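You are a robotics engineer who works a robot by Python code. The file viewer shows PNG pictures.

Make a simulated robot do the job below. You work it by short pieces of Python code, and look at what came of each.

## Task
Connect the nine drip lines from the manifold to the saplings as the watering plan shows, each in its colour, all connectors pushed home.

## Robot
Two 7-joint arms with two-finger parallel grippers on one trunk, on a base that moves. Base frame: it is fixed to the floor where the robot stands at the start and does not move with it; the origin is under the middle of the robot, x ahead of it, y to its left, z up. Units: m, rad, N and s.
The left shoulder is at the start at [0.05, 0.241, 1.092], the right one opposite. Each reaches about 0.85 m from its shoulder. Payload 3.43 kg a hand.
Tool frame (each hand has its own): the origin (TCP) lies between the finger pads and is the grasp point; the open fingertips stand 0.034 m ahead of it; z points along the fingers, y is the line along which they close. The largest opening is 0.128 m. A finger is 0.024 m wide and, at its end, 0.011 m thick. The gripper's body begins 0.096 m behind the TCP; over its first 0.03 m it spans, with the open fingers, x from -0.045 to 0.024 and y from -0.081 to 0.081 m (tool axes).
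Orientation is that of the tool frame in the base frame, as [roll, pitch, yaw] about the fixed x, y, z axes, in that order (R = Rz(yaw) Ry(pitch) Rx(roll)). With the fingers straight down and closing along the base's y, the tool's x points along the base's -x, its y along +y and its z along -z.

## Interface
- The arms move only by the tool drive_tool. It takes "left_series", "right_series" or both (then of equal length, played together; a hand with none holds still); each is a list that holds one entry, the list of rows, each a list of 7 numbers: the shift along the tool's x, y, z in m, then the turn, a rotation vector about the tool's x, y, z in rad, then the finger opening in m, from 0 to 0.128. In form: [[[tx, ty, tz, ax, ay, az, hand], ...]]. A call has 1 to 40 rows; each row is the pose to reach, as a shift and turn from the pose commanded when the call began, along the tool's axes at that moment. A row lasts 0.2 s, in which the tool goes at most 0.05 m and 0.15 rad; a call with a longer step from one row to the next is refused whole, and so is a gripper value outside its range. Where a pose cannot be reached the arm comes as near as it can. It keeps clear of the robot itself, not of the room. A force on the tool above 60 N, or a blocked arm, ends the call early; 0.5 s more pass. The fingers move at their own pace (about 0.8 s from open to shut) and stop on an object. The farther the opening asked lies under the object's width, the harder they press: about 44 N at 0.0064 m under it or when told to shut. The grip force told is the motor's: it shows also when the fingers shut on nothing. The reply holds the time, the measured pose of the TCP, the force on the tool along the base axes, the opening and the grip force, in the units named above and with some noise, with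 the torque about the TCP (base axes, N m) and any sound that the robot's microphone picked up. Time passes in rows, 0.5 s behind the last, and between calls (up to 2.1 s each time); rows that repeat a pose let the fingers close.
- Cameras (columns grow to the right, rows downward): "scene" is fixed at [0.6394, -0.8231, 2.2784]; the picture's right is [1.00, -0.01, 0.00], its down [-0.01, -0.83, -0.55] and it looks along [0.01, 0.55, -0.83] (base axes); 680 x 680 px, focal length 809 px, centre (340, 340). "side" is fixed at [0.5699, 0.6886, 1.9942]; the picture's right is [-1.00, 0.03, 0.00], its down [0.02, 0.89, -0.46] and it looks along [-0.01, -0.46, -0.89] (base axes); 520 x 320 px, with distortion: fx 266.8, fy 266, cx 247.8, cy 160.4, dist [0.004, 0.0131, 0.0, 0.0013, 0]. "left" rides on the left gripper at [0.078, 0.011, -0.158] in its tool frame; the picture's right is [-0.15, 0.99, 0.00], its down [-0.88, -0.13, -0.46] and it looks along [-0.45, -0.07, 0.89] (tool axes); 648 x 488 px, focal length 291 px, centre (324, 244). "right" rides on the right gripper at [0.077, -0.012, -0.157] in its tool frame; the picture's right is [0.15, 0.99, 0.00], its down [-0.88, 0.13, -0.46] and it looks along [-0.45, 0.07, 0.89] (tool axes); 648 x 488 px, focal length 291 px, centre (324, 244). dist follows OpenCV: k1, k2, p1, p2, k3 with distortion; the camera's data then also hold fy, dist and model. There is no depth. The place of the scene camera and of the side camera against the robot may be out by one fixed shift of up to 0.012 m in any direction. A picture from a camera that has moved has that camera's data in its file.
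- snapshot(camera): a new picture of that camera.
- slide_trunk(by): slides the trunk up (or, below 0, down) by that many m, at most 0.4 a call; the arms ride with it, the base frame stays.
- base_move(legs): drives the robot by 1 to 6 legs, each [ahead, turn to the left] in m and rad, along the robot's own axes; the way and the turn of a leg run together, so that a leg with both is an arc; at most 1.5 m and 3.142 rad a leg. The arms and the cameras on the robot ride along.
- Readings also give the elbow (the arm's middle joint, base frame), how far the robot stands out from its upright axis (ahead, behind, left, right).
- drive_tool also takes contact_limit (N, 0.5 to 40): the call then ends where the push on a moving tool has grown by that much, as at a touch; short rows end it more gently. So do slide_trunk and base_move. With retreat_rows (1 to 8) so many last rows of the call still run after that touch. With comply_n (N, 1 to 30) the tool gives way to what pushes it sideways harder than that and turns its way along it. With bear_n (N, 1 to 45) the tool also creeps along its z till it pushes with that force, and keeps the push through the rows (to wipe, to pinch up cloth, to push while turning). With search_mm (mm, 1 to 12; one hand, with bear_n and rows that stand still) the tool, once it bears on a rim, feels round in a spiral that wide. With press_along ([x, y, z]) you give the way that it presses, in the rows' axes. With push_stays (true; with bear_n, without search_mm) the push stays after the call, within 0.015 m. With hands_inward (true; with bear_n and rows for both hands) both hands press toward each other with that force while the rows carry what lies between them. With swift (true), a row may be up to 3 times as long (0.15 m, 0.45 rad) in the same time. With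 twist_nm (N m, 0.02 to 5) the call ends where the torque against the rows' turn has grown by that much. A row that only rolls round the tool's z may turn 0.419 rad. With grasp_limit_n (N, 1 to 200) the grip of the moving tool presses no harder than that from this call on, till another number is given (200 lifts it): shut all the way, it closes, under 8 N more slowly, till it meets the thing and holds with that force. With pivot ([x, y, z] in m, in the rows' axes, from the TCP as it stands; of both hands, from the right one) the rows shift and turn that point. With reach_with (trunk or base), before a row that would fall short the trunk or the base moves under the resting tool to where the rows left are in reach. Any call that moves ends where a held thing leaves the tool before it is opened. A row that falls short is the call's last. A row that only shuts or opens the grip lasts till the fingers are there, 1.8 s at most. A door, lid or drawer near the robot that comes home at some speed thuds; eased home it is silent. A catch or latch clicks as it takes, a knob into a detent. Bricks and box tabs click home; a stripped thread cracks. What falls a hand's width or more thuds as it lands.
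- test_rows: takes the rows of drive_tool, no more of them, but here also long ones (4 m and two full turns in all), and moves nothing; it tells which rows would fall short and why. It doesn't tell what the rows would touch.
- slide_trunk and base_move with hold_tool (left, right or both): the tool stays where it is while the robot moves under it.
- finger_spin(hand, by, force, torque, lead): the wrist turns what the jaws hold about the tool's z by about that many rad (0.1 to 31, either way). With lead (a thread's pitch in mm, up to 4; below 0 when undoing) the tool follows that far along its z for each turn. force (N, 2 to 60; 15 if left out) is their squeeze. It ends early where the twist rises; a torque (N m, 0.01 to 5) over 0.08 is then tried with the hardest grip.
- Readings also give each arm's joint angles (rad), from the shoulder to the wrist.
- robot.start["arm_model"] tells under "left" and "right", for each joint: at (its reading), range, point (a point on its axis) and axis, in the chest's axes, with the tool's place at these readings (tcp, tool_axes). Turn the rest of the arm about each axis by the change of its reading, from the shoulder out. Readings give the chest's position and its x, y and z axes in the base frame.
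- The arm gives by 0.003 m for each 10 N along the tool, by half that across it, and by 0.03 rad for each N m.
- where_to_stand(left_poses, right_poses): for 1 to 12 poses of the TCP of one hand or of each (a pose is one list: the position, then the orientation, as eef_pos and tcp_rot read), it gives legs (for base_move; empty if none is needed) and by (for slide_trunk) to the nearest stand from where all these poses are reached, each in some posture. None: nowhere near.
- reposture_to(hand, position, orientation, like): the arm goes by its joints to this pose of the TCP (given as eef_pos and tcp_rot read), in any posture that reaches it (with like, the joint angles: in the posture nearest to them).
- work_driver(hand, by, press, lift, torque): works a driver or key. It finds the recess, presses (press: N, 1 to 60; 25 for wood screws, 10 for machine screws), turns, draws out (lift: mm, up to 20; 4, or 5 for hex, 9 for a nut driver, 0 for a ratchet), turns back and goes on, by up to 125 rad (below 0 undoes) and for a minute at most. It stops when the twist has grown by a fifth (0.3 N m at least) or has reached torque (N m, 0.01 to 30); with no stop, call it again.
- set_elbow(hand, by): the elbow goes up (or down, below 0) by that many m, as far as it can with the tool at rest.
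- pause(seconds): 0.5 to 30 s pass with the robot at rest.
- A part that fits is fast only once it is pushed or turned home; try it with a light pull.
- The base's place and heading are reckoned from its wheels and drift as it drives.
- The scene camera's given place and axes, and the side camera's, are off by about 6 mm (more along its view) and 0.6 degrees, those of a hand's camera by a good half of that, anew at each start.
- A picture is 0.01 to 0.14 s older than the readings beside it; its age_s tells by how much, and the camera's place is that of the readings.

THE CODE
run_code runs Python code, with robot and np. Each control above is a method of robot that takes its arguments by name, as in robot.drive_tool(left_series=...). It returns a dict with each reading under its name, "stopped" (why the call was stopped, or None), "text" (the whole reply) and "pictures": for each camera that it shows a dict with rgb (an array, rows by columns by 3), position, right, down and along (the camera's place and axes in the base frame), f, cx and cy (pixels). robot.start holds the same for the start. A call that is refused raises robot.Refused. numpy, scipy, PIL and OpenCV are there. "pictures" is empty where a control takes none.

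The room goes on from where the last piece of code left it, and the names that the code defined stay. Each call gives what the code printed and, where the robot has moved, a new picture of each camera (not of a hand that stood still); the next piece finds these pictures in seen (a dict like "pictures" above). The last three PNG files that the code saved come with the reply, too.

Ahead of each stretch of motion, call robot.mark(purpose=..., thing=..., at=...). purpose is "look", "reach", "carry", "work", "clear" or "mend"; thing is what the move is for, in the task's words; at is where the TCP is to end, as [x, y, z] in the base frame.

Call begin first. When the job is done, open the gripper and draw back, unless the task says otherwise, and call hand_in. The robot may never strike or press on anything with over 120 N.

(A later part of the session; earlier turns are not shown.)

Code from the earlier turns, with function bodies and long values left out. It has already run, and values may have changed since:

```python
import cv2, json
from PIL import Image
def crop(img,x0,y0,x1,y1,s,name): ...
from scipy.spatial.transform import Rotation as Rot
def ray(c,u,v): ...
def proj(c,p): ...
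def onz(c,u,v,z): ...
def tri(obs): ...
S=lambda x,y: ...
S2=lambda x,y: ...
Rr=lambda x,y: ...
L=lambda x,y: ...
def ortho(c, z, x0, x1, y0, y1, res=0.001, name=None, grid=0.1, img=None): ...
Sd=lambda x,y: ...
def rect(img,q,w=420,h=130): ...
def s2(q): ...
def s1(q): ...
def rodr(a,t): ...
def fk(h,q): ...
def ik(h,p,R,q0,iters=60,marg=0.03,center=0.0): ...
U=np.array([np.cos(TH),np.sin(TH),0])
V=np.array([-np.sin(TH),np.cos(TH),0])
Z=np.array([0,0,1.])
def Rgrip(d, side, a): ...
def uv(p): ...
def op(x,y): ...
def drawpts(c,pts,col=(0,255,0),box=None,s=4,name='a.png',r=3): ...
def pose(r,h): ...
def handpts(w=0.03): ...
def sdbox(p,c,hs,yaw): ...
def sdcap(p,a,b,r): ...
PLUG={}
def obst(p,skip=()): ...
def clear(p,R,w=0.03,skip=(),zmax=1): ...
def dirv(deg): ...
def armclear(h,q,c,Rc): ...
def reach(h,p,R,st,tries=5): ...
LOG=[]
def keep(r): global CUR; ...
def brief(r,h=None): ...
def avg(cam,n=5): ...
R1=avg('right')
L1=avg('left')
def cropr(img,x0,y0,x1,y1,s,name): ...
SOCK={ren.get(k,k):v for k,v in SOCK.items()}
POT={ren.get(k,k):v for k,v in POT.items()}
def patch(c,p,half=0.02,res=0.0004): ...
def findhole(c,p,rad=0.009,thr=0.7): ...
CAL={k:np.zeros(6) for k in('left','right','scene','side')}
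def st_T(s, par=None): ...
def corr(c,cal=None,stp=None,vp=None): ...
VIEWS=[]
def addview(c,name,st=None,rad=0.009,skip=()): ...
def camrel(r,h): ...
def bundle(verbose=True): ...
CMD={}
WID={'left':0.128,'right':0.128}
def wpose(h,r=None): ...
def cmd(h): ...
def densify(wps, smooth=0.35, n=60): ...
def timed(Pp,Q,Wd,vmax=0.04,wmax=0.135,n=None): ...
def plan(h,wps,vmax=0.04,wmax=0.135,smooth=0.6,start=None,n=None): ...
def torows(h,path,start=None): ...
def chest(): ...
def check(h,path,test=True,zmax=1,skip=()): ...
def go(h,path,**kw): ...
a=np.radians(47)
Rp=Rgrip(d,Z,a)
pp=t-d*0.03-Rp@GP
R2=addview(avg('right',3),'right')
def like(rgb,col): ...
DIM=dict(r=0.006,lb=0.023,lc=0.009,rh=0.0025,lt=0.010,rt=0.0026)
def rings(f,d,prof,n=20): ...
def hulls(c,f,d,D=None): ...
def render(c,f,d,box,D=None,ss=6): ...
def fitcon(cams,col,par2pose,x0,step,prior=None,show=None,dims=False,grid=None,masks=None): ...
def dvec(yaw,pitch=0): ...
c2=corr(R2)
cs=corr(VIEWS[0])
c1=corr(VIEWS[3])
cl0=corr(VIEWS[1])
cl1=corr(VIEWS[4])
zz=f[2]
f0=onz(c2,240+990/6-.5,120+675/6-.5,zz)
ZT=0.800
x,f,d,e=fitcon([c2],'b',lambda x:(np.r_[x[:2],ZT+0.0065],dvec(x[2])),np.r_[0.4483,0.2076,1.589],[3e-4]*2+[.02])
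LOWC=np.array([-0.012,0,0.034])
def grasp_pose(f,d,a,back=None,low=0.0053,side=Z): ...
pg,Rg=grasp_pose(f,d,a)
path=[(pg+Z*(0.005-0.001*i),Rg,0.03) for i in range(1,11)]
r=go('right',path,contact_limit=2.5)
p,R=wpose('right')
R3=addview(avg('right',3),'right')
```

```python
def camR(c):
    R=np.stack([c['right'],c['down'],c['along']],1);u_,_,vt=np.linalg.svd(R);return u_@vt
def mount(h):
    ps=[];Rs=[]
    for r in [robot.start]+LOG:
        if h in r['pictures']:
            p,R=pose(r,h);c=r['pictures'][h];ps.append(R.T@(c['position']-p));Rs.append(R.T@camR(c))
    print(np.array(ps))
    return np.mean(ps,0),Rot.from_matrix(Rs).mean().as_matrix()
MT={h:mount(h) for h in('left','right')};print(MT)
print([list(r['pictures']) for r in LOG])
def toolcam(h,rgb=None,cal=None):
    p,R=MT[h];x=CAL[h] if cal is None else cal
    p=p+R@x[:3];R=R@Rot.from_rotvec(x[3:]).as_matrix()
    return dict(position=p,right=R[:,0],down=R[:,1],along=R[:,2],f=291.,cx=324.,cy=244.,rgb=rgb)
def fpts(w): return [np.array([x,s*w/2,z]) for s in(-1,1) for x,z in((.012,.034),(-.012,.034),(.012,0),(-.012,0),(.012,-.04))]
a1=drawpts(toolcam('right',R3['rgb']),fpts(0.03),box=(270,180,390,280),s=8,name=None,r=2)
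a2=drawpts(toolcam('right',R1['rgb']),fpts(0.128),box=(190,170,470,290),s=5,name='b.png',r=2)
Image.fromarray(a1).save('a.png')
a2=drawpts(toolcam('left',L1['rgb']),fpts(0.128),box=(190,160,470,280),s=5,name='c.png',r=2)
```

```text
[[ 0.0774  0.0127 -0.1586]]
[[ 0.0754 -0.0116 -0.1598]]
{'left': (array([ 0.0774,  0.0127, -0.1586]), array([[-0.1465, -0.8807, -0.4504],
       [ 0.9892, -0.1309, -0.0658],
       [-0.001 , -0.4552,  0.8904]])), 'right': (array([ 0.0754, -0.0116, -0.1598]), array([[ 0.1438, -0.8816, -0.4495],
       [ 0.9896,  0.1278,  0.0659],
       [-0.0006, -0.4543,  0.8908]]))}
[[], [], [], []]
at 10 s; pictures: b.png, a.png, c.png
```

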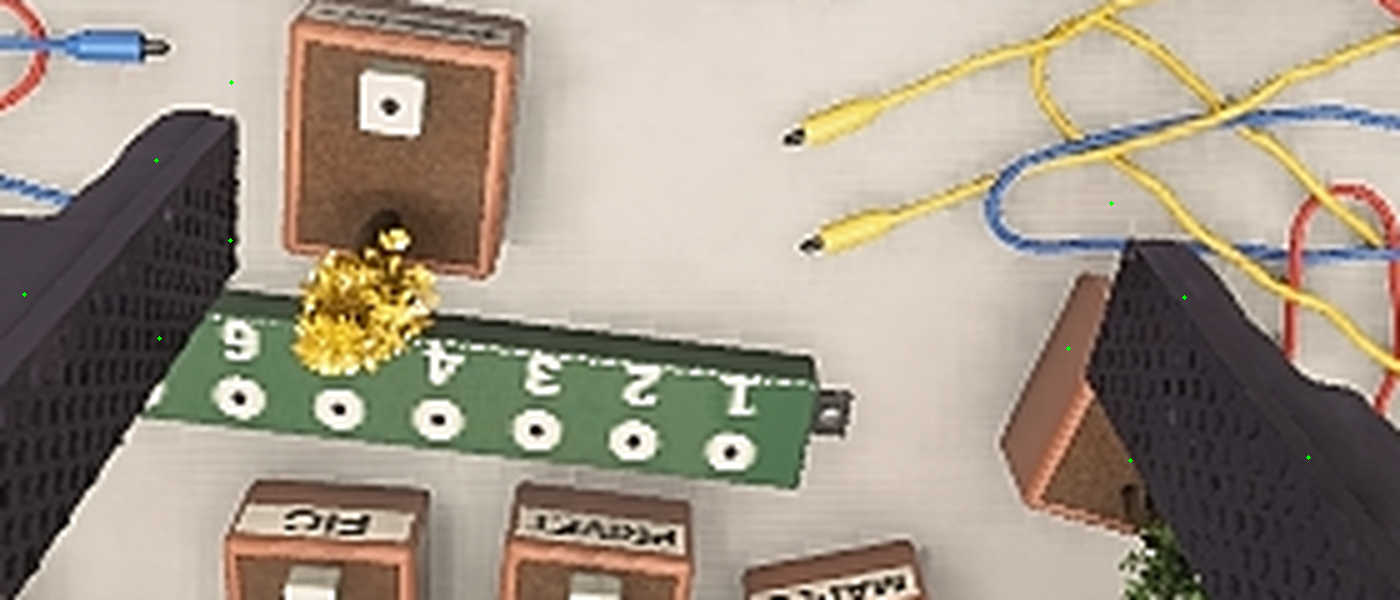

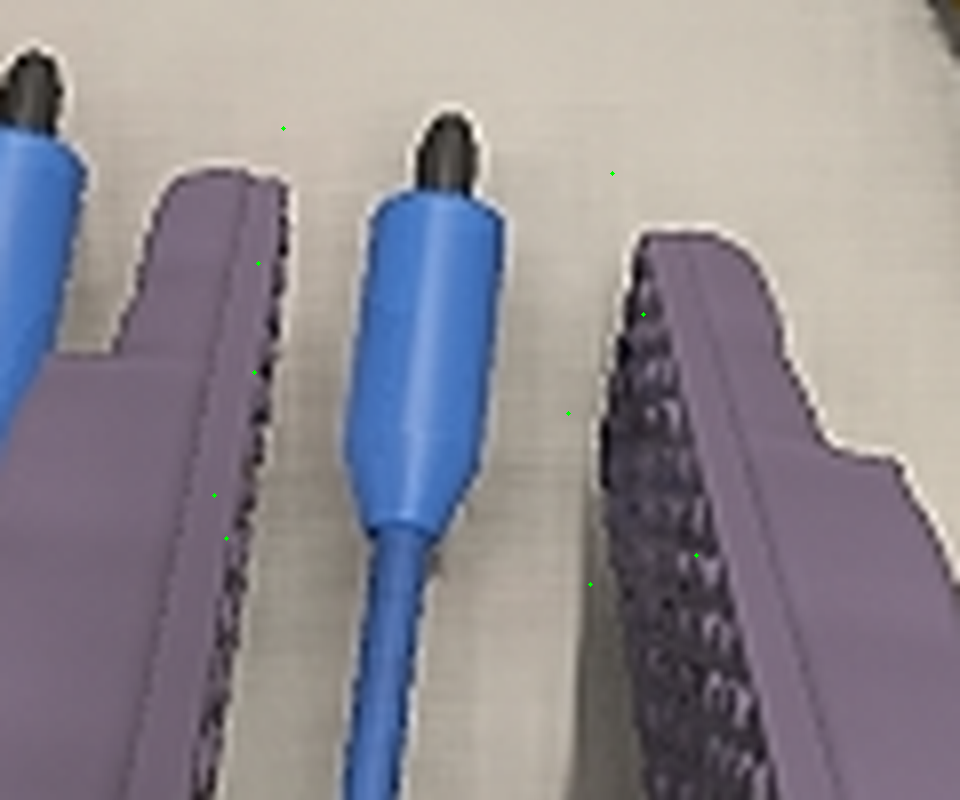

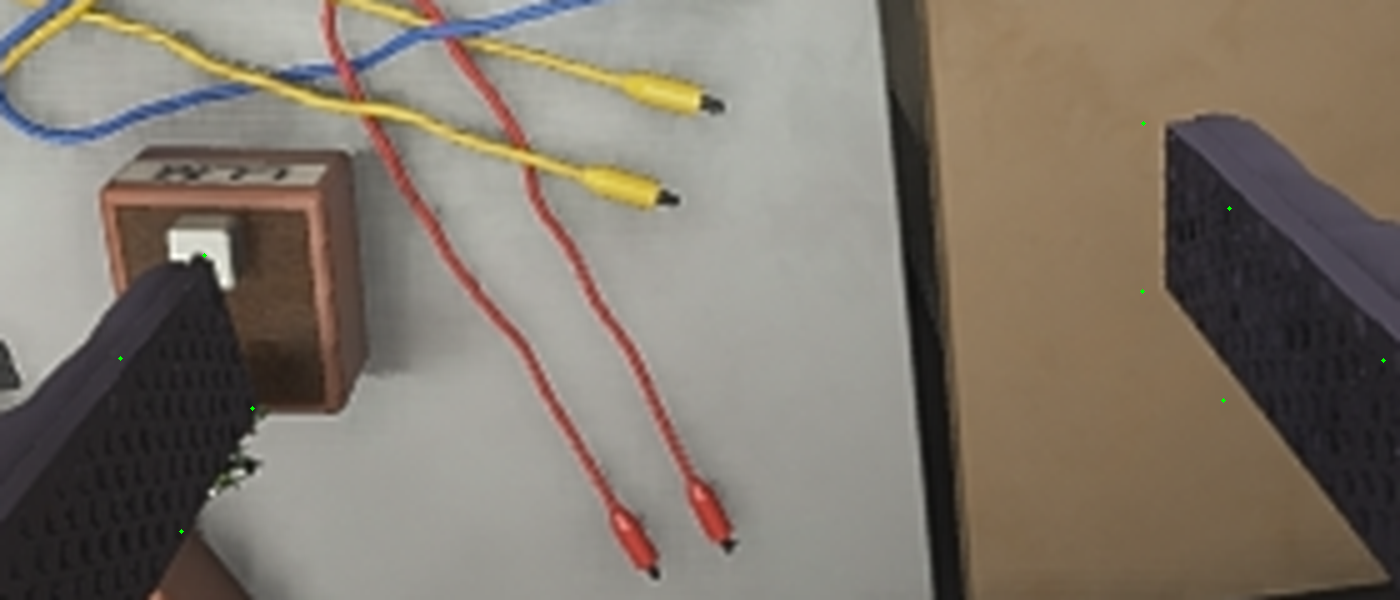

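```python
REL={'left':[], 'right':[]}
def addrel(h,c,r):
    p,R=pose(r,h);REL[h].append((R.T@(c['position']-p),R.T@camR(c)))
for h in REL: addrel(h,robot.start['pictures'][h],robot.start)
addrel('left',L1,LOG[0]);addrel('right',R1,LOG[0]);addrel('right',R2,LOG[1]);addrel('right',R3,LOG[3])
print(np.array([x[0] for x in REL['right']]))
STATED={'left':np.array([0.078,0.011,-0.158]),'right':np.array([0.077,-0.012,-0.157])}
def updmount():
    for h in REL:
        n=len(REL[h]);m=np.mean([x[0] for x in REL[h]],0)
        MT[h]=((m*n+STATED[h]*8)/(n+8),Rot.from_matrix([x[1] for x in REL[h]]).mean().as_matrix())
updmount()
FO={'right':[((.012,-.0645,.034),(190+236/5,170+118/5)),((-.012,-.0645,.034),(190+238/5,170+270/5)),((.012,.0645,.034),(190+1131/5,170+241/5)),((-.012,.0645,.034),(190+1088/5,170+377/5)),
 ((.012,-.0157,.034),(270+288/8,180+183/8)),((.012,.0157,.034),(270+642/8,180+234/8)),((-.012,.0157,.034),(270+603/8,180+478/8))],
 'left':[((.012,-.0645,.034),(190+210/5,160+258/5)),((-.012,-.0645,.034),(190+255/5,160+412/5)),((.012,.0645,.034),(190+1166/5,160+128/5)),((-.012,.0645,.034),(190+1166/5,160+288/5))]}
def fobs(cal): return np.concatenate([(proj(toolcam(h,cal=cal[h]),np.array([o[0] for o in FO[h]]))-(np.array([o[1] for o in FO[h]])-0.5)).ravel() for h in FO])/1.5
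print(fobs(CAL)*1.5)
TOOLOBS=[fobs];bundle();print(fobs(CAL)*1.5)
for v in VIEWS:print(v['name'],v['vp']*1000,{k:np.round(proj(corr(v,vp=v['vp']),SOCK[k])-u_,1).tolist() for k,u_ in list(v['det'].items())[:2]})
x,f,d,e=fitcon([corr(v,vp=v['vp']) for v in (R3,R2,VIEWS[3],VIEWS[0])],'b',lambda x:(x[:3],dvec(x[3])),np.r_[f,np.radians(91)],[3e-4]*3+[.02],show='a.png');print(uv(f),np.degrees(x[3]),e)
p,R=wpose('right');print(R.T@(f-p),R.T@d)
```

```text
[[ 0.0754 -0.0116 -0.1598]
 [ 0.0772 -0.013  -0.1583]
 [ 0.0792 -0.0124 -0.1573]
 [ 0.0789 -0.0121 -0.1584]]
[-1.8957 -4.2212 -2.5043 -3.174  -2.6101 -4.1258 -2.7928 -2.2844 -1.5023 -3.9118 -2.3732 -4.2781 -3.2012 -4.8605  0.0073  0.0478  0.5678 -0.0375 -1.6165
 -0.3524 -1.8333  1.1835]
rms 0.41
left [-0.9353  2.0084  6.2427 -4.2607 -7.5895 -2.2683] +- [0.7 0.7 1.3 2.3 2.  2.3]
right [-0.8288  0.0789 -7.7884  0.883   1.7893  4.2904] +- [0.6 0.6 1.2 1.7 1.9 2.4]
scene [-3.0298  2.7021 12.4758  6.2152 -1.9949 -1.4249] +- [4.9 4.3 4.4 2.4 2.7 2.8]
stand 1 [-0.0842  0.6207 -6.8142] [1.3 1.4 2.2]
m1 [0.6578 0.278  0.831 ] [0.0014 0.0012 0.0013] m9 [ 0.7902 -0.0647  0.831 ] potz 0.8806628130545524
vp [0.19 0.33 0.29 0.93 0.54 1.14]
[ 0.0817 -0.7557 -0.5865  0.0997 -0.7934 -1.0739 -1.0425  0.5743  0.4521 -0.6015 -0.4587 -1.0685 -1.3543 -1.8442  0.5373  0.0565  1.1538  0.0914 -0.2471
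 -0.7525 -0.4677  0.9684]
scene [0. 0. 0. 0. 0. 0.] {'m1': [-0.0, -0.1], 'm2': [0.1, 0.0]}
left [ 0.0298 -0.1408 -0.1181  0.8717 -0.2777 -0.4584] {'m1': [0.0, 0.0], 'm2': [-0.0, -0.0]}
right [-0.0131  0.1195 -0.0949  0.0257  0.1372  0.6437] {'m1': [-0.0, -0.0], 'm2': [0.0, 0.1]}
right [-0.1996  0.6463  0.6038  1.2155 -1.0328  1.6778] {'m1': [0.1, 0.0], 'm2': [0.1, 0.1]}
left [-0.0668 -0.1022  0.1336 -1.698  -0.3262  0.2493] {'m1': [0.0, -0.0], 'm2': [0.0, -0.1]}
right [ 0.4018 -0.4466 -0.2322  0.094   0.6131 -2.0809] {'m1': [-0.0, 0.1], 'm2': [-0.0, 0.1]}
right [-0.124  -0.063  -0.1949 -0.2733  0.3572  0.0584] {'m1': [-0.0, 0.0]}
[0.4915 0.0332 0.8095] 90.49685919315495 0.015690112486481667
[ 0.0089 -0.002   0.0413] [0.6814 0.0098 0.7318]
at 10 s; pictures: a.png
```

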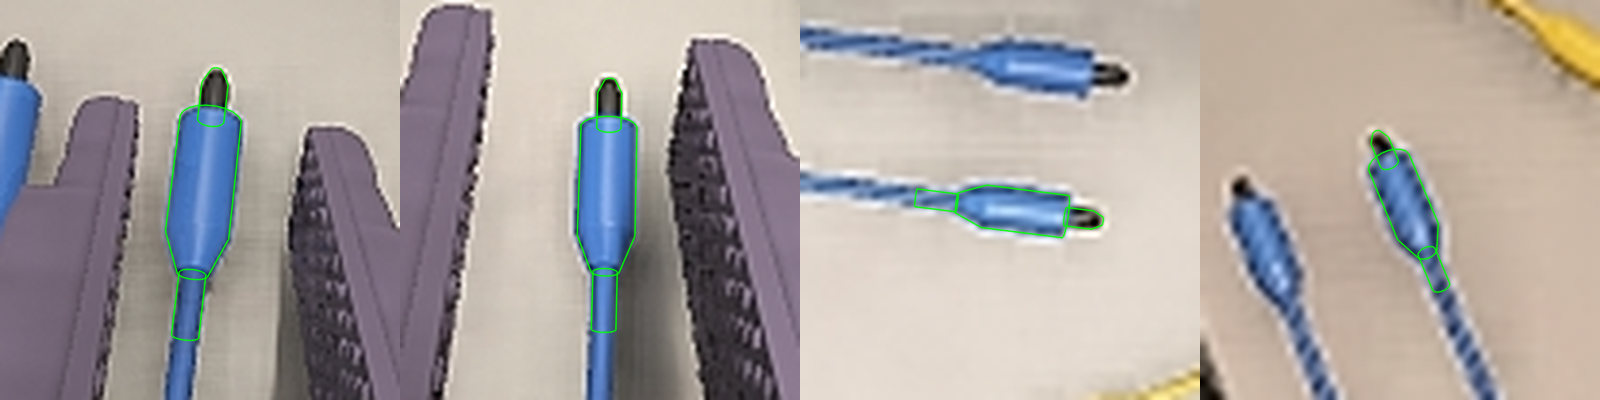

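```python
p,R=cmd('right')
p1=p+R@np.array([0,-0.001,0])+Z*0.0005
r=go('right',[(p1,R,0.0)]*4)
HELD={'right':dict(f=np.array([0.0089,0,0.0413]),a=a,col='b')}
def hold_pose(h,fw,lean,tilt=0):
    # tool pose that puts the held connector's front face at fw, tip down (tilted toward lean by tilt)
    H=HELD[h];ld=dirv(lean);dd=-Z*np.cos(tilt)+ld*np.sin(tilt);R=Rgrip(dd,ld*np.cos(tilt)+Z*np.sin(tilt),H['a'])
    if 'yaw' in H: R=R@H['yaw']
    return fw-R@H['f'],R
for ld in (160,170,180,190,200):
    ph,Rh=hold_pose('right',SOCK['m1'],ld);print(ld,clear(ph,Rh,0.025,zmax=-0.01))
ph,Rh=hold_pose('right',SOCK['m1']+Z*0.035,178)
pm,Rm=hold_pose('right',f+Z*0.14+V*0.05+U*0.06,115,np.radians(55))
robot.mark(purpose='carry',thing='blue drip line to outlet 1',at=hold_pose('right',SOCK['m1'],178)[0].tolist())
full=plan('right',[(p1+Z*0.04+V*0.015-U*0.008,R,0),(pm,Rm,0),(ph+Z*0.06,Rh,0),(ph,Rh,0)],vmax=0.025)
check('right',full,zmax=-0.02)
path=plan('right',[(p1+Z*0.04+V*0.015-U*0.008,R,0),(pm,Rm,0)],vmax=0.025)
r=go('right',path)
```

```text
right t 10.7 uvz [ 0.4938 -0.004   0.8337] err [ 0.9 -0.6  2.1] 0.0 F [0.1, -0.9, 0.8] w 0.0108 gf 43.8 q [1.953, 0.419, -2.358, 2.115, -0.904, 0.058, -0.695] cz 1.0935 stopped None ["right joints allow a turn about the tool's z of: [6.283, -2.793]"]
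160 (np.float64(0.037649917501641095), 'manifold')
170 (np.float64(0.037649917501641095), 'manifold')
180 (np.float64(0.037649917501641095), 'manifold')
190 (np.float64(0.028630463239108526), 'tree_ginkgo')
200 (np.float64(0.007034223376005771), 'tree_ginkgo')
22 rows; least clearance 0.006 tree_ginkgo at row 0; last 0.053 tree_ginkgo
my ik err 0.0000 armclear 0.040 q [ 1.88 -0.08 -1.95  1.56 -2.03  1.27 -1.33]
every row is in reach
right t 13.0 uvz [0.5574 0.0666 0.9884] err [-1.  -1.4  0.4] 0.004 F [0.5, -0.8, -0.2] w 0.0104 gf 44.1 q [2.189, -0.082, -1.967, 1.312, -0.682, 1.229, -0.873] cz 1.0935 stopped None ["right joints allow a turn about the tool's z of: [1.745, -2.269]"]
at 13 s; pictures: scene, right, side
```

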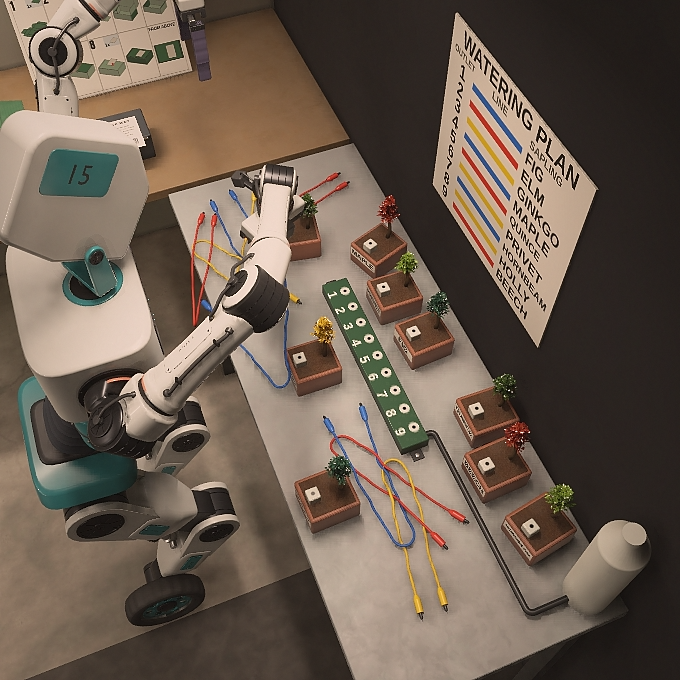

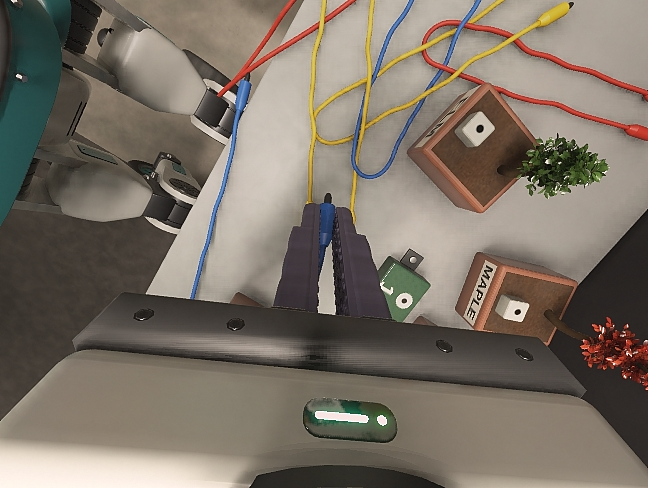

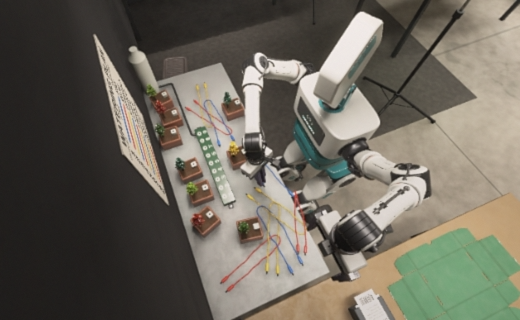

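```python
R4=addview(avg('right',3),'right');addrel('right',R4,CUR)
S4=dict(avg('scene',3),st=0);D4=avg('side',3)
crop(S4['rgb'],180,240,340,410,6,'a.png');crop(D4['rgb'],220,130,320,240,8,'b.png');crop(R4['rgb'],280,170,380,290,7,'c.png')
x,f2,d2,e=fitcon([corr(R4),corr(S4)],'b',lambda x:(x[:3],dvec(x[3],x[4])),np.r_[onz(corr(R4),246,81,0.806),np.radians(95),0],[3e-4]*3+[.02,.02]);print(uv(f2),np.degrees(x[3:]),e)
```

```text
right 3 {'m1': (0.3, 0.1), 'elm': (0.3, 0.9), 'maple': (0.1, 0.3)}
[0.4151 0.1361 0.7973] [105.9538  -6.8476] 0.04071708023548126
at 14 s; pictures: a.png, b.png, c.png
```

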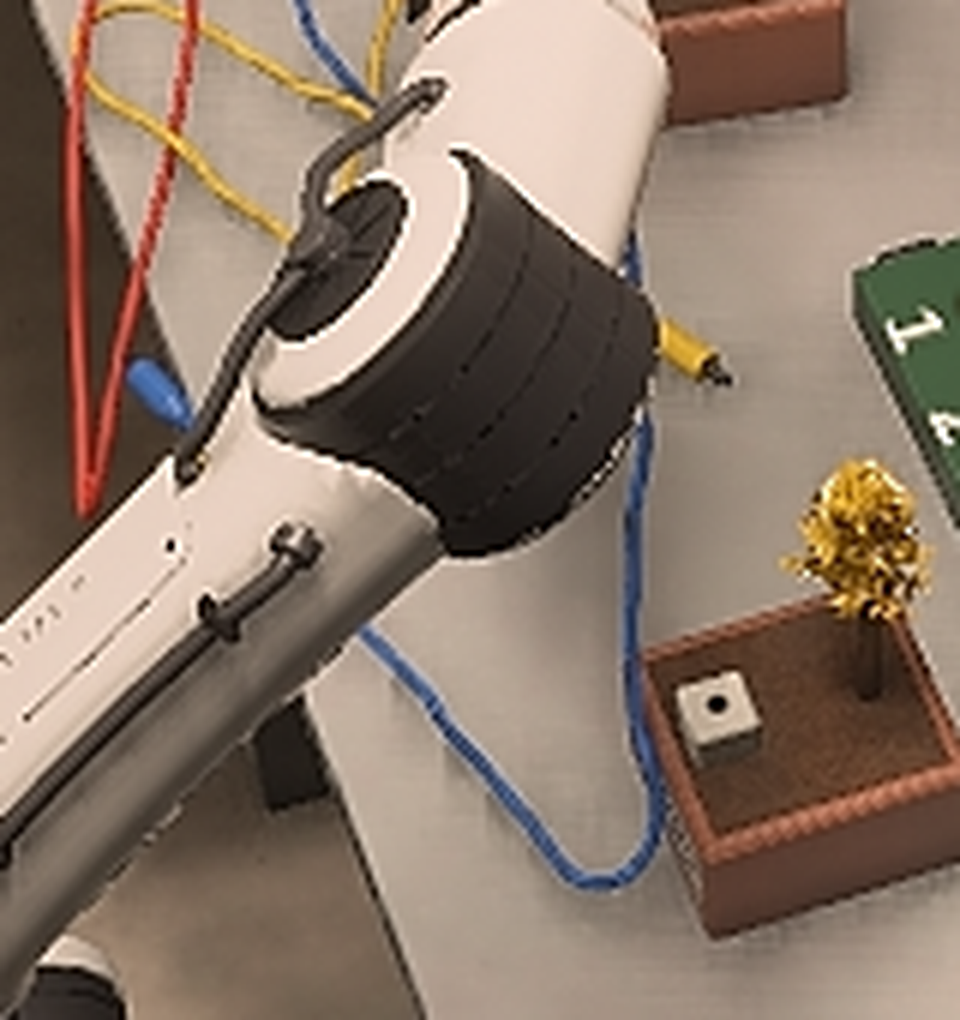

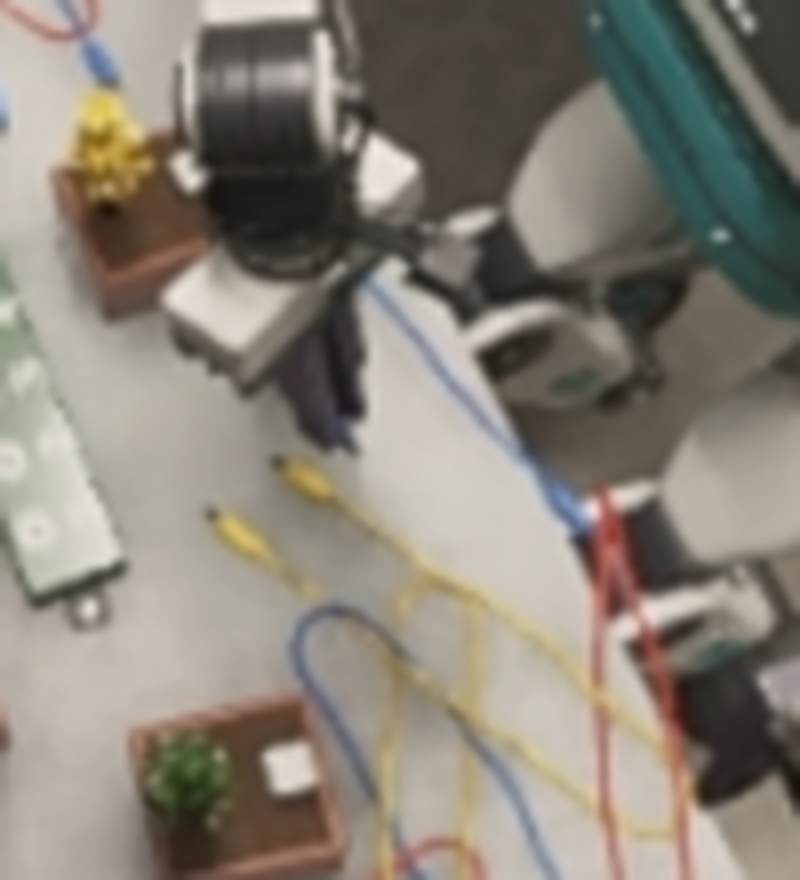

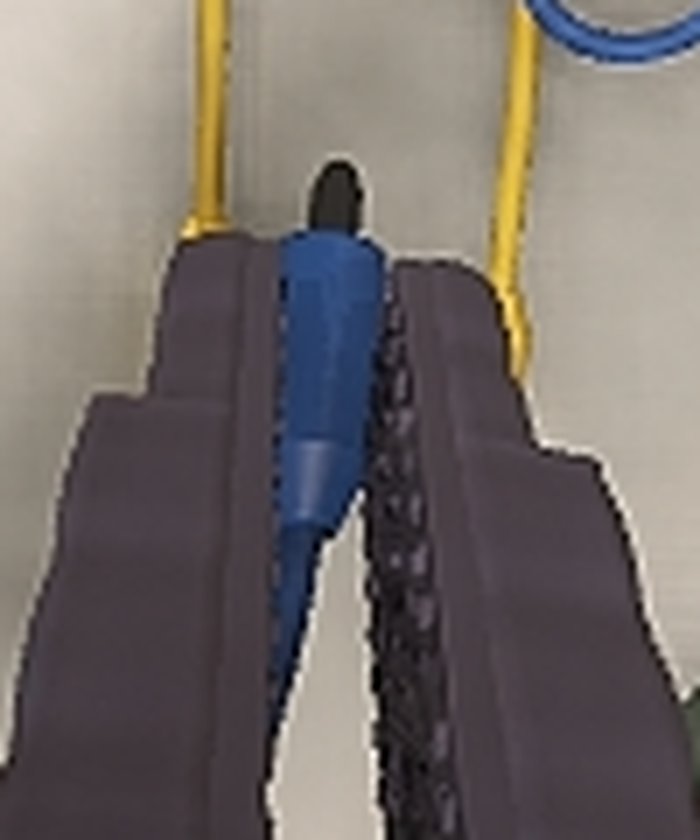

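```python
ph,Rh=hold_pose('right',SOCK['m1']+Z*0.028,175)
pm2,Rm2=hold_pose('right',SOCK['m1']+Z*0.10-U*0.04+V*0.03,160,np.radians(15))
path=plan('right',[(pm2,Rm2,0),(ph,Rh,0)],vmax=0.025)
check('right',path,test=False,zmax=-0.02)
r=go('right',path)
R5=addview(avg('right',3),'right');addrel('right',R5,CUR)
crop(R5['rgb'],270,130,390,270,7,'a.png')
```

```text
13 rows; least clearance 0.059 tree_ginkgo at row 12; last 0.059 tree_ginkgo
my ik err 0.0000 armclear 0.098 q [ 1.89 -0.12 -1.98  1.52 -2.    1.28 -1.28]
right t 17.6 uvz [0.6907 0.0254 0.897 ] err [-1.2 -1.   1.7] 0.002 F [-0.1, -0.5, -0.1] w 0.0104 gf 44.3 q [1.895, -0.119, -1.981, 1.532, -1.993, 1.279, -1.276] cz 1.0935 stopped None ["right joints allow a turn about the tool's z of: [4.887, -1.745]"]
right 9 {'m1': (-1.3, 1.2), 'm2': (-1.0, 1.2), 'm3': (-0.6, 1.3), 'm4': (-0.2, 1.3), 'm5': (0.2, 1.4), 'm6': (0.5, 1.5), 'maple': (-1.6, 0.5), 'privet': (-0.8, 0.6), 'fig': (-0.1, 0.9)}
at 18 s; pictures: scene, right, side, a.png
```

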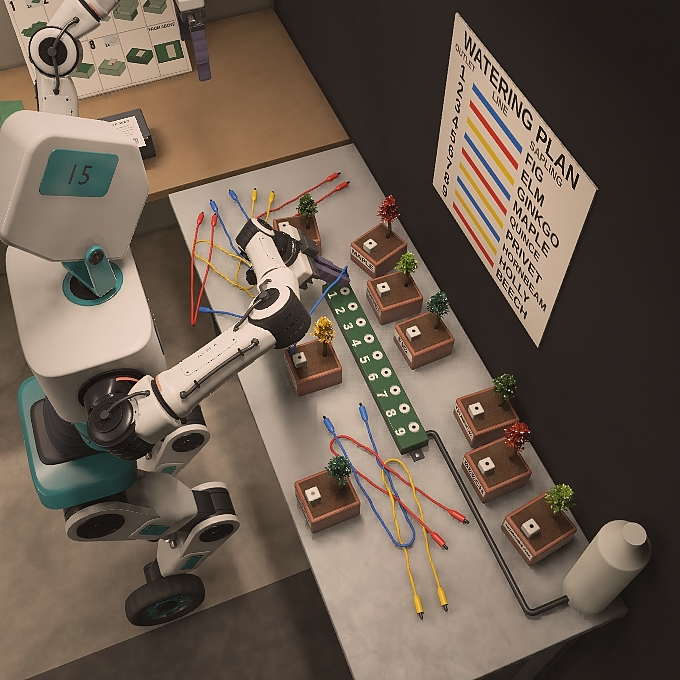

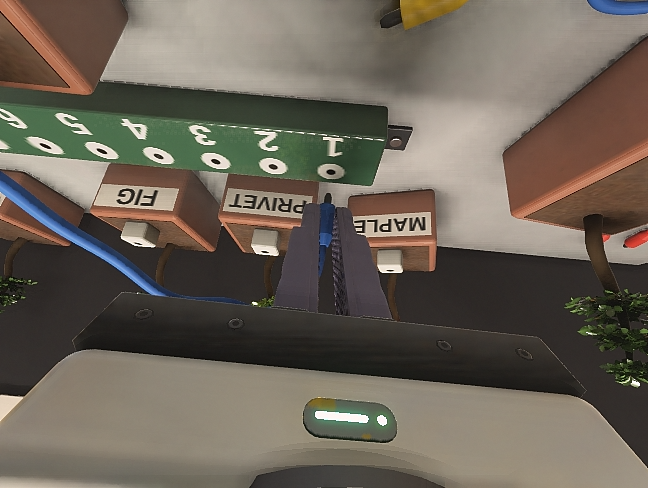

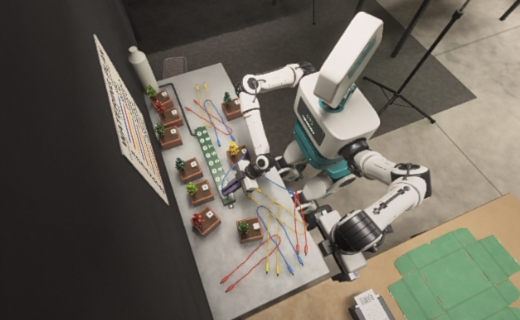

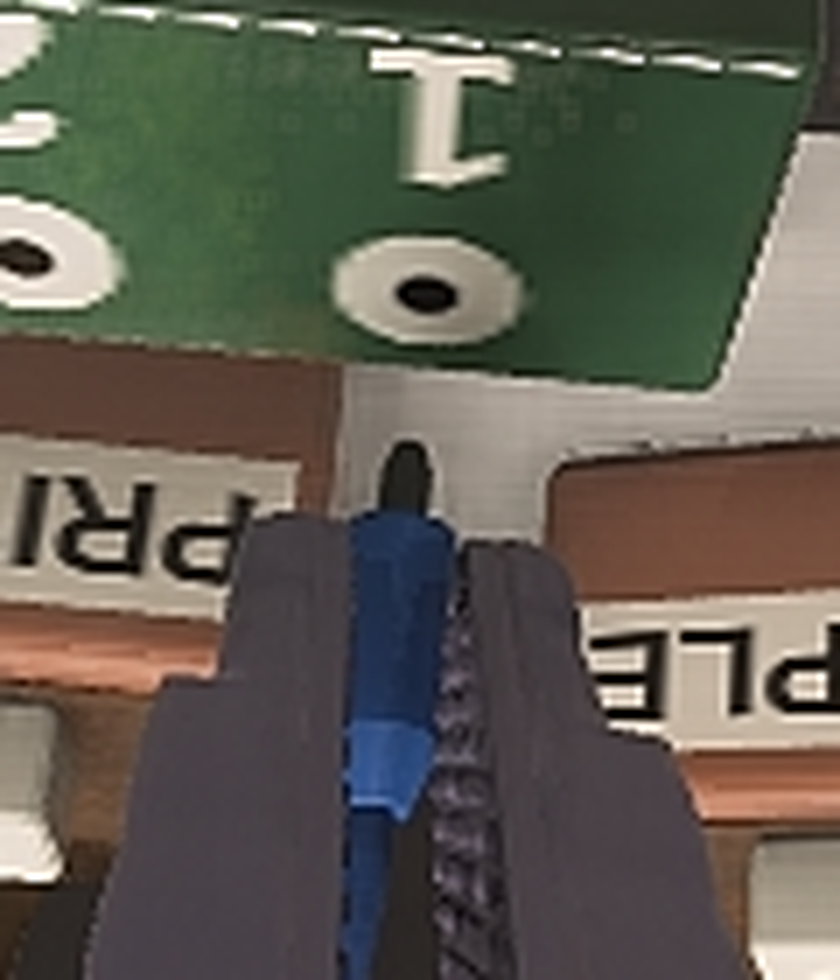

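```python
bundle()
S5=dict(avg('scene',6),st=0)
def overlay(c,f,d,pts=(),hw=30,size=600,ctr=None):
    cx,cy=np.round(proj(c,f if ctr is None else ctr)).astype(int);s=size/(2*hw)
    o_=np.array(Image.fromarray(c['rgb']).crop((cx-hw,cy-hw,cx+hw,cy+hw)).resize((size,size),Image.LANCZOS))
    tr=lambda h:np.round(((h-[cx-hw,cy-hw]+.5)*s-.5)*16).astype(np.int32)
    if d is not None:
        for h in hulls(c,f,d):cv2.polylines(o_,[tr(h)],True,(0,255,0),1,cv2.LINE_AA,4)
    for p in pts:cv2.circle(o_,tuple(tr(proj(c,p)).tolist()),32,(255,0,255),-1,cv2.LINE_AA,4)
    return o_
def tool_from_view(h,v):
    c=corr(v,vp=v['vp']);t=toolcam(h);R=camR(c)@camR(t).T;return c['position']-R@t['position'],R
p,R=tool_from_view('right',R5);print(uv(p),uv(wpose('right')[0]),uv(ph))
H=HELD['right'];dt=np.array([np.cos(a),0,np.sin(a)])
fw=p+R@H['f'];dw=R@dt
print('f-sock',uv(fw-SOCK['m1']),dw)
fp=[p+R@np.array([x,y,.034]) for x in(-.012,.012) for y in(-.016,-.005)]
Image.fromarray(np.hstack([overlay(corr(R5,vp=R5['vp']),fw,dw,[SOCK['m1']],hw=45,size=700),overlay(corr(S5),fw,dw,[SOCK['m1'],SOCK['m2']]+fp,hw=25,size=700)])).save('a.png')
crop(S5['rgb'],185,240,385,400,5,'b.png')
```

```text
rms 0.4
left [-0.7917  1.9141  5.8501 -5.3454 -8.1998 -1.7351] +- [0.7 0.7 1.2 2.1 1.9 2. ]
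right [-0.5968  0.1971 -8.9157  0.7358  0.8536  5.399 ] +- [0.5 0.5 0.8 1.4 1.5 1.6]
scene [-2.878   1.427   8.9558  5.3045 -1.8902 -0.8201] +- [4.7 4.1 3.3 2.3 2.6 2.5]
stand 1 [-0.1923  0.0522 -5.8517] [1.2 1.3 2. ]
m1 [0.6582 0.2776 0.8313] [0.0012 0.0011 0.0008] m9 [ 0.7907 -0.0656  0.8313] potz 0.8811479642532866
vp [0.26 0.26 0.25 0.79 0.61 1.13]
[0.6906 0.0251 0.8984] [0.6904 0.0254 0.897 ] [0.6922 0.0259 0.8953]
f-sock [-0.0018 -0.0002  0.0308] [ 0.001   0.0003 -1.    ]
at 18 s; pictures: a.png, b.png
```

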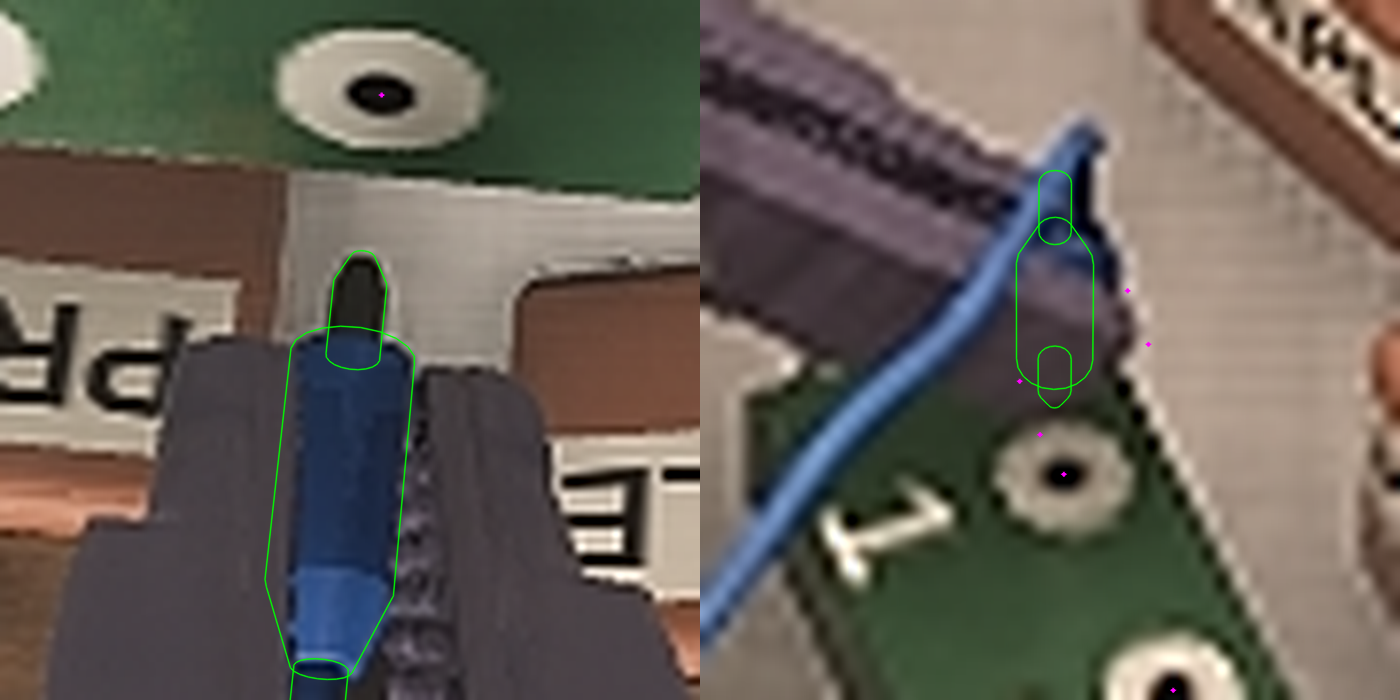

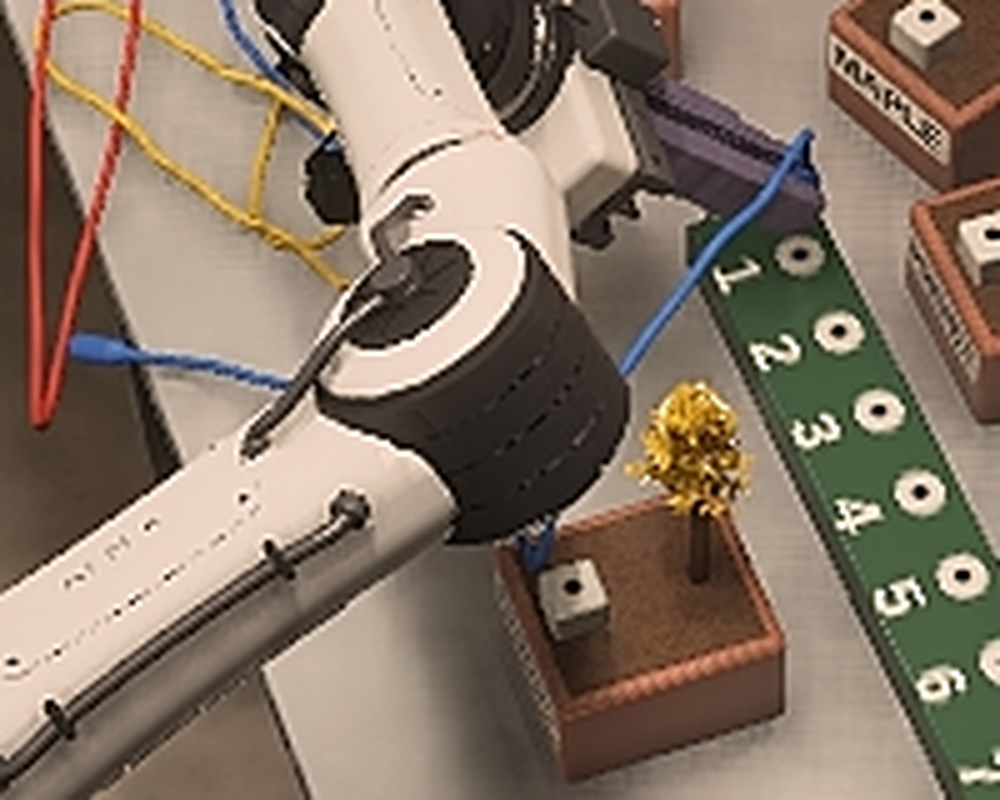

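```python
H['f']=np.array([0.007,0,0.0448])
robot.mark(purpose='work',thing='blue drip line connector into outlet 1',at=hold_pose('right',SOCK['m1'],175)[0].tolist())
pv,Rv=tool_from_view('right',R5);pc,Rc_=cmd('right');off=pc-pv;print('cmd-vis',off)
pi_,Ri=hold_pose('right',SOCK['m1'],175);pi_=pi_+off
path=plan('right',[(pi_+Z*0.014,Ri,0)],vmax=0.008)
r=go('right',path)
path=[(pi_+Z*(0.014-0.0015*i),Ri,0) for i in range(1,12)]
r=go('right',path,contact_limit=8)
R6=avg('right',3);R6=addview(R6,'right',skip=('m1',));addrel('right',R6,CUR)
p,R=tool_from_view('right',R6);fw=p+R@H['f'];print('f-sock',uv(fw-SOCK['m1']),r['right_ft_torque'])
Image.fromarray(overlay(corr(R6),fw,R@dt,[SOCK['m1']],hw=45,size=700)).save('a.png')
```

```text
cmd-vis [ 0.0012  0.0013 -0.0031]
right t 18.8 uvz [0.6891 0.0257 0.8809] err [-0.8 -1.1  1.2] 0.002 F [-0.2, -0.9, 0.0] w 0.0104 gf 44.0 q [1.868, -0.131, -2.005, 1.531, -2.021, 1.271, -1.246] cz 1.0935 stopped None ["right joints allow a turn about the tool's z of: [4.712, -1.745]"]
right t 21.1 uvz [0.6897 0.0262 0.871 ] err [-0.4 -0.4  7.8] 0.006 F [0.1, -3.0, 1.1] w 0.0105 gf 43.9 q [1.848, -0.145, -2.018, 1.511, -2.03, 1.267, -1.241] cz 1.0935 stopped stopped in row 9 (right hand): the force on the tool changed by as much as was asked; the commanded pose now lies on the row's line, as far along as the tool got ["right joints allow a turn about the tool's z of: [4.712, -1.745]", "stopped in row 9 (right hand): the force on the tool changed by as much as was asked; the commanded pose now lies on the row's line, as far along as the tool got"]
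right 7 {'m2': (0.6, -1.3), 'm3': (0.6, -1.3), 'm4': (0.4, -1.2), 'm5': (0.4, -1.2), 'm6': (0.3, -1.1), 'privet': (0.4, -1.1), 'fig': (0.3, -0.8)}
f-sock [0.001  0.0005 0.003 ] [-0.12, -0.1, -0.03]
at 21 s; pictures: scene, right, side, a.png
```

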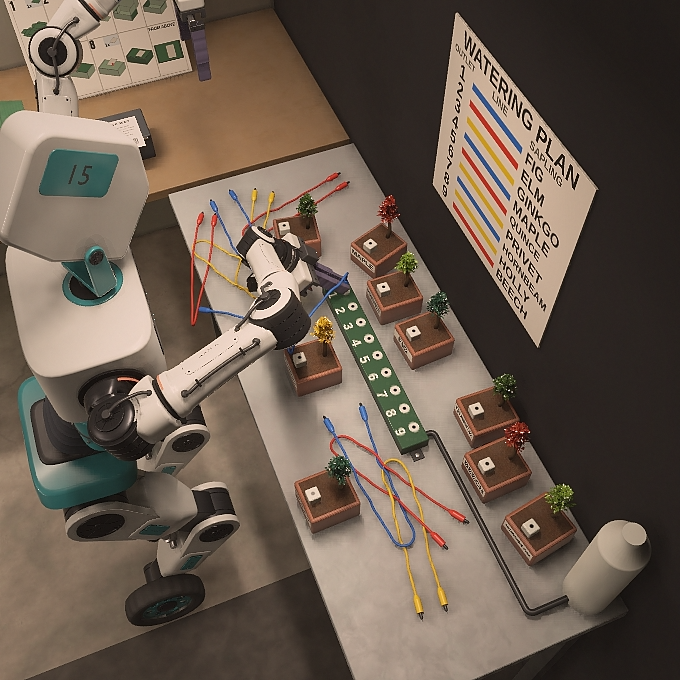

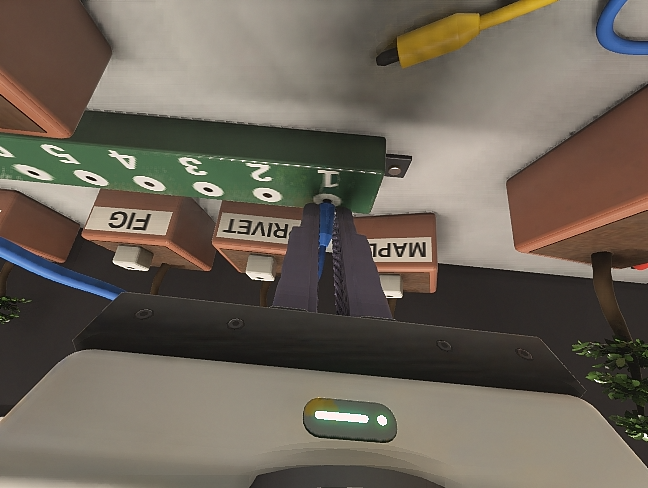

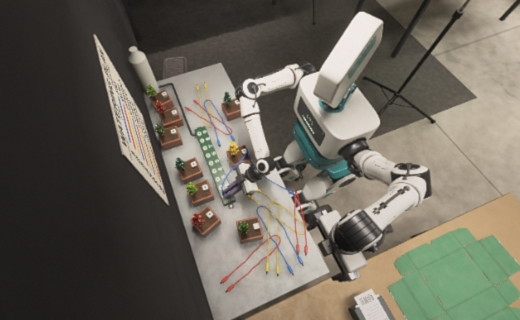

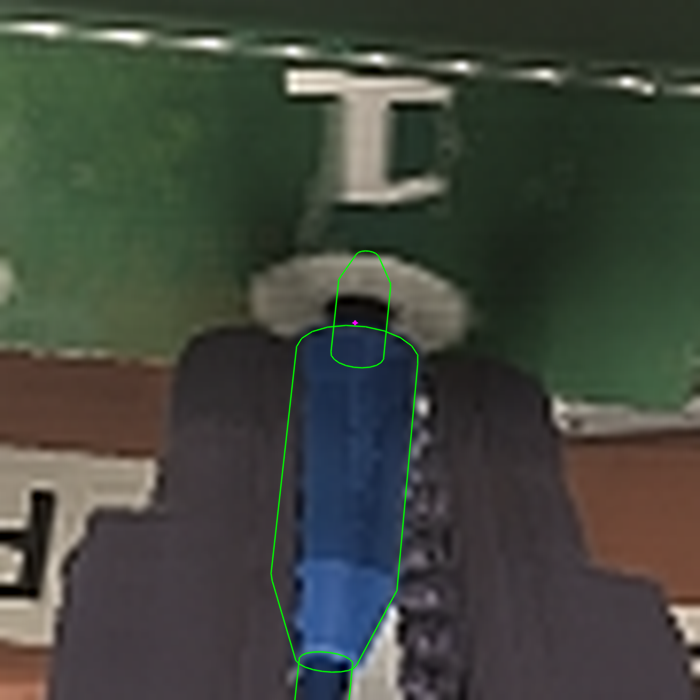

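```python
p,R=cmd('right')
path=[(p-Z*(0.0012*i)-V*0.0007,R,0) for i in range(1,11)]
r=go('right',path,contact_limit=25)
R7=avg('right',3);R7=addview(R7,'right',skip=('m1',));addrel('right',R7,CUR)
p,R=tool_from_view('right',R7);fw=p+R@H['f'];print('f-sock',uv(fw-SOCK['m1']),r['right_ft_torque'])
Image.fromarray(overlay(corr(R7),fw,R@dt,[SOCK['m1']],hw=45,size=700)).save('a.png')
```

```text
right t 23.5 uvz [0.6894 0.0249 0.868 ] err [-0.1 -0.6  9. ] 0.016 F [-1.9, -3.0, 13.6] w 0.0104 gf 44.0 q [1.84, -0.148, -2.032, 1.518, -2.056, 1.267, -1.213] cz 1.0933 stopped None ["right joints allow a turn about the tool's z of: [4.712, -1.745]", 'heard: snap']
right 5 {'m2': (0.0, -2.1), 'm3': (0.1, -2.0), 'm4': (0.1, -2.0), 'm5': (0.1, -1.9), 'm6': (0.3, -1.9)}
f-sock [ 0.0008 -0.0004 -0.0016] [-0.07, -0.3, -0.04]
at 24 s; pictures: scene, right, side, a.png
```

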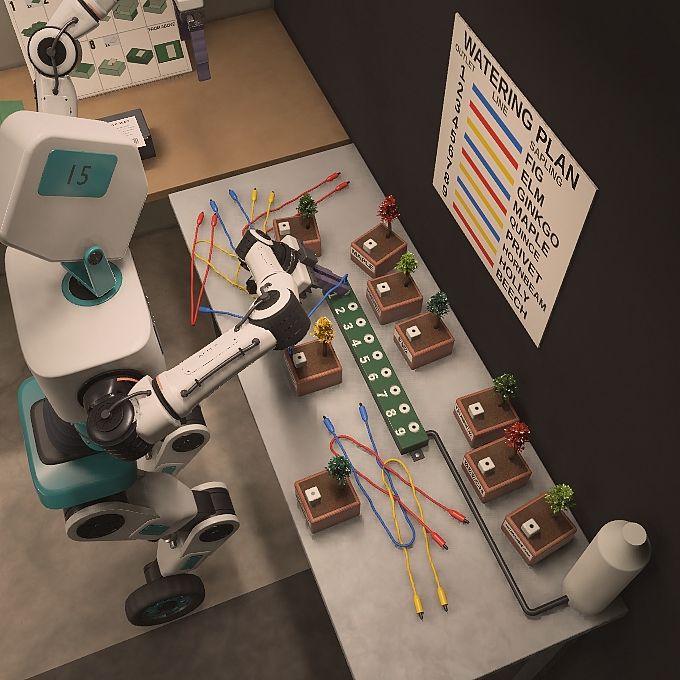

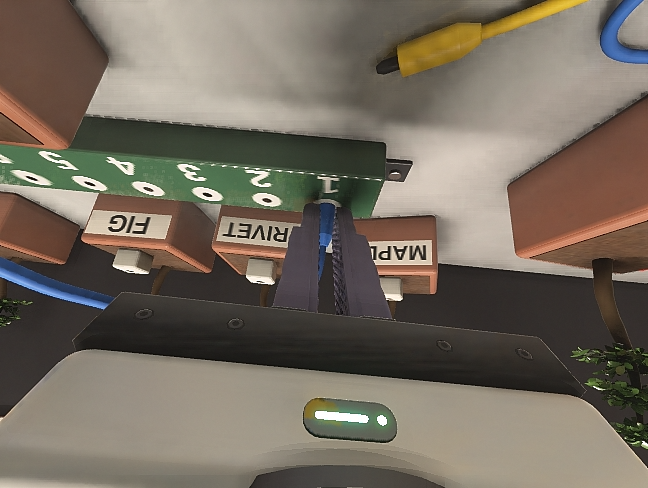

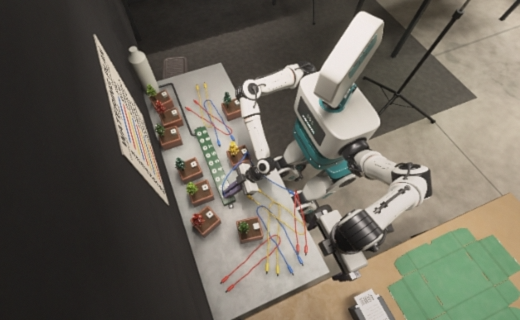

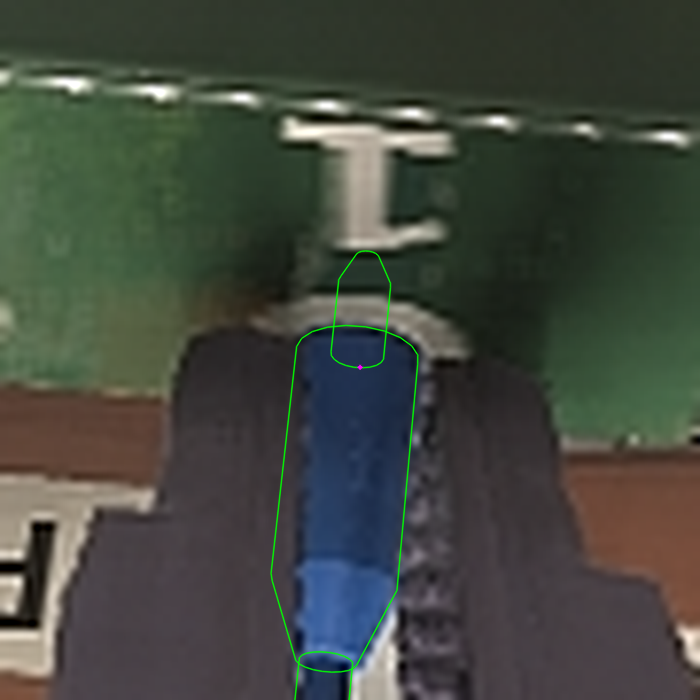

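```python
CMD['right']=(path[-1][0].copy(),path[-1][1].copy())
def go(h,path,quiet=False,**kw):
    rows=torows(h,path)
    r=keep(robot.drive_tool(**{h+'_series':[rows]},**kw))
    WID[h]=path[-1][2]
    p,R=wpose(h)
    er=Rot.from_matrix(R@path[-1][1].T).magnitude()
    std=('time_s','left_','right_','trunk travel','robot x','stands out','chest','left joints allow','right joints allow')
    ex=[l for l in r['text'].split('\n') if not l.startswith(std)]
    if r['stopped'] or any(k in kw for k in('bear_n','comply_n')): CMD.pop(h,None)
    else: CMD[h]=(path[-1][0].copy(),path[-1][1].copy())
    if not quiet or ex: print(h,'t',r['time_s'],'uvz',uv(p),'err',(uv(p-path[-1][0])*1000).round(1),round(er,3),'F',uv(np.array(r[h+'_contact_force'])).round(1),'w',r[h+'_gripper_width'],'gf',r[h+'_finger_force'],'q',np.round(r[h+'_joint angles'],2),'cz',r['chest position'][2],[e[:150] for e in ex])
    return r
p,R=cmd('right');pa=wpose('right')[0]
top=np.r_[p[:2],pa[2]+0.0035]
r=go('right',[(p+(top-p)*s,R,0) for s in(.5,.85,1,1,1)])
if r['right_contact_force'][2]<-2:
    PLUG['m1']='b'
    robot.mark(purpose='clear',thing='blue drip line connector in outlet 1',at=(top-R[:,2]*0.06+Z*0.02).tolist())
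    path=[(top-Z*0.002,R,0.024)]*2+plan('right',[(top-R[:,2]*0.07+Z*0.02+V*0.01,R,0.028)],vmax=0.025,start=(top-Z*0.002,R))
    path=[(p_,R_,max(w_,0.024)) for p_,R_,w_ in path]
    r=go('right',path)
```

```text
right t 24.6 uvz [0.6883 0.026  0.8717] err [-1.4  0.5  0.2] 0.007 F [-0.6 -1.8 -5.9] w 0.0103 gf 44.2 q [ 1.85 -0.14 -2.02  1.52 -2.03  1.26 -1.24] cz 1.094 []
right t 26.6 uvz [0.6411 0.0393 0.9453] err [-1.  -0.8  2.6] 0.01 F [-0.3 -0.1  1.1] w 0.0284 gf 0.0 q [ 2.   -0.13 -1.87  1.64 -1.9   1.4  -1.23] cz 1.094 []
at 27 s; pictures: scene, right, side
```

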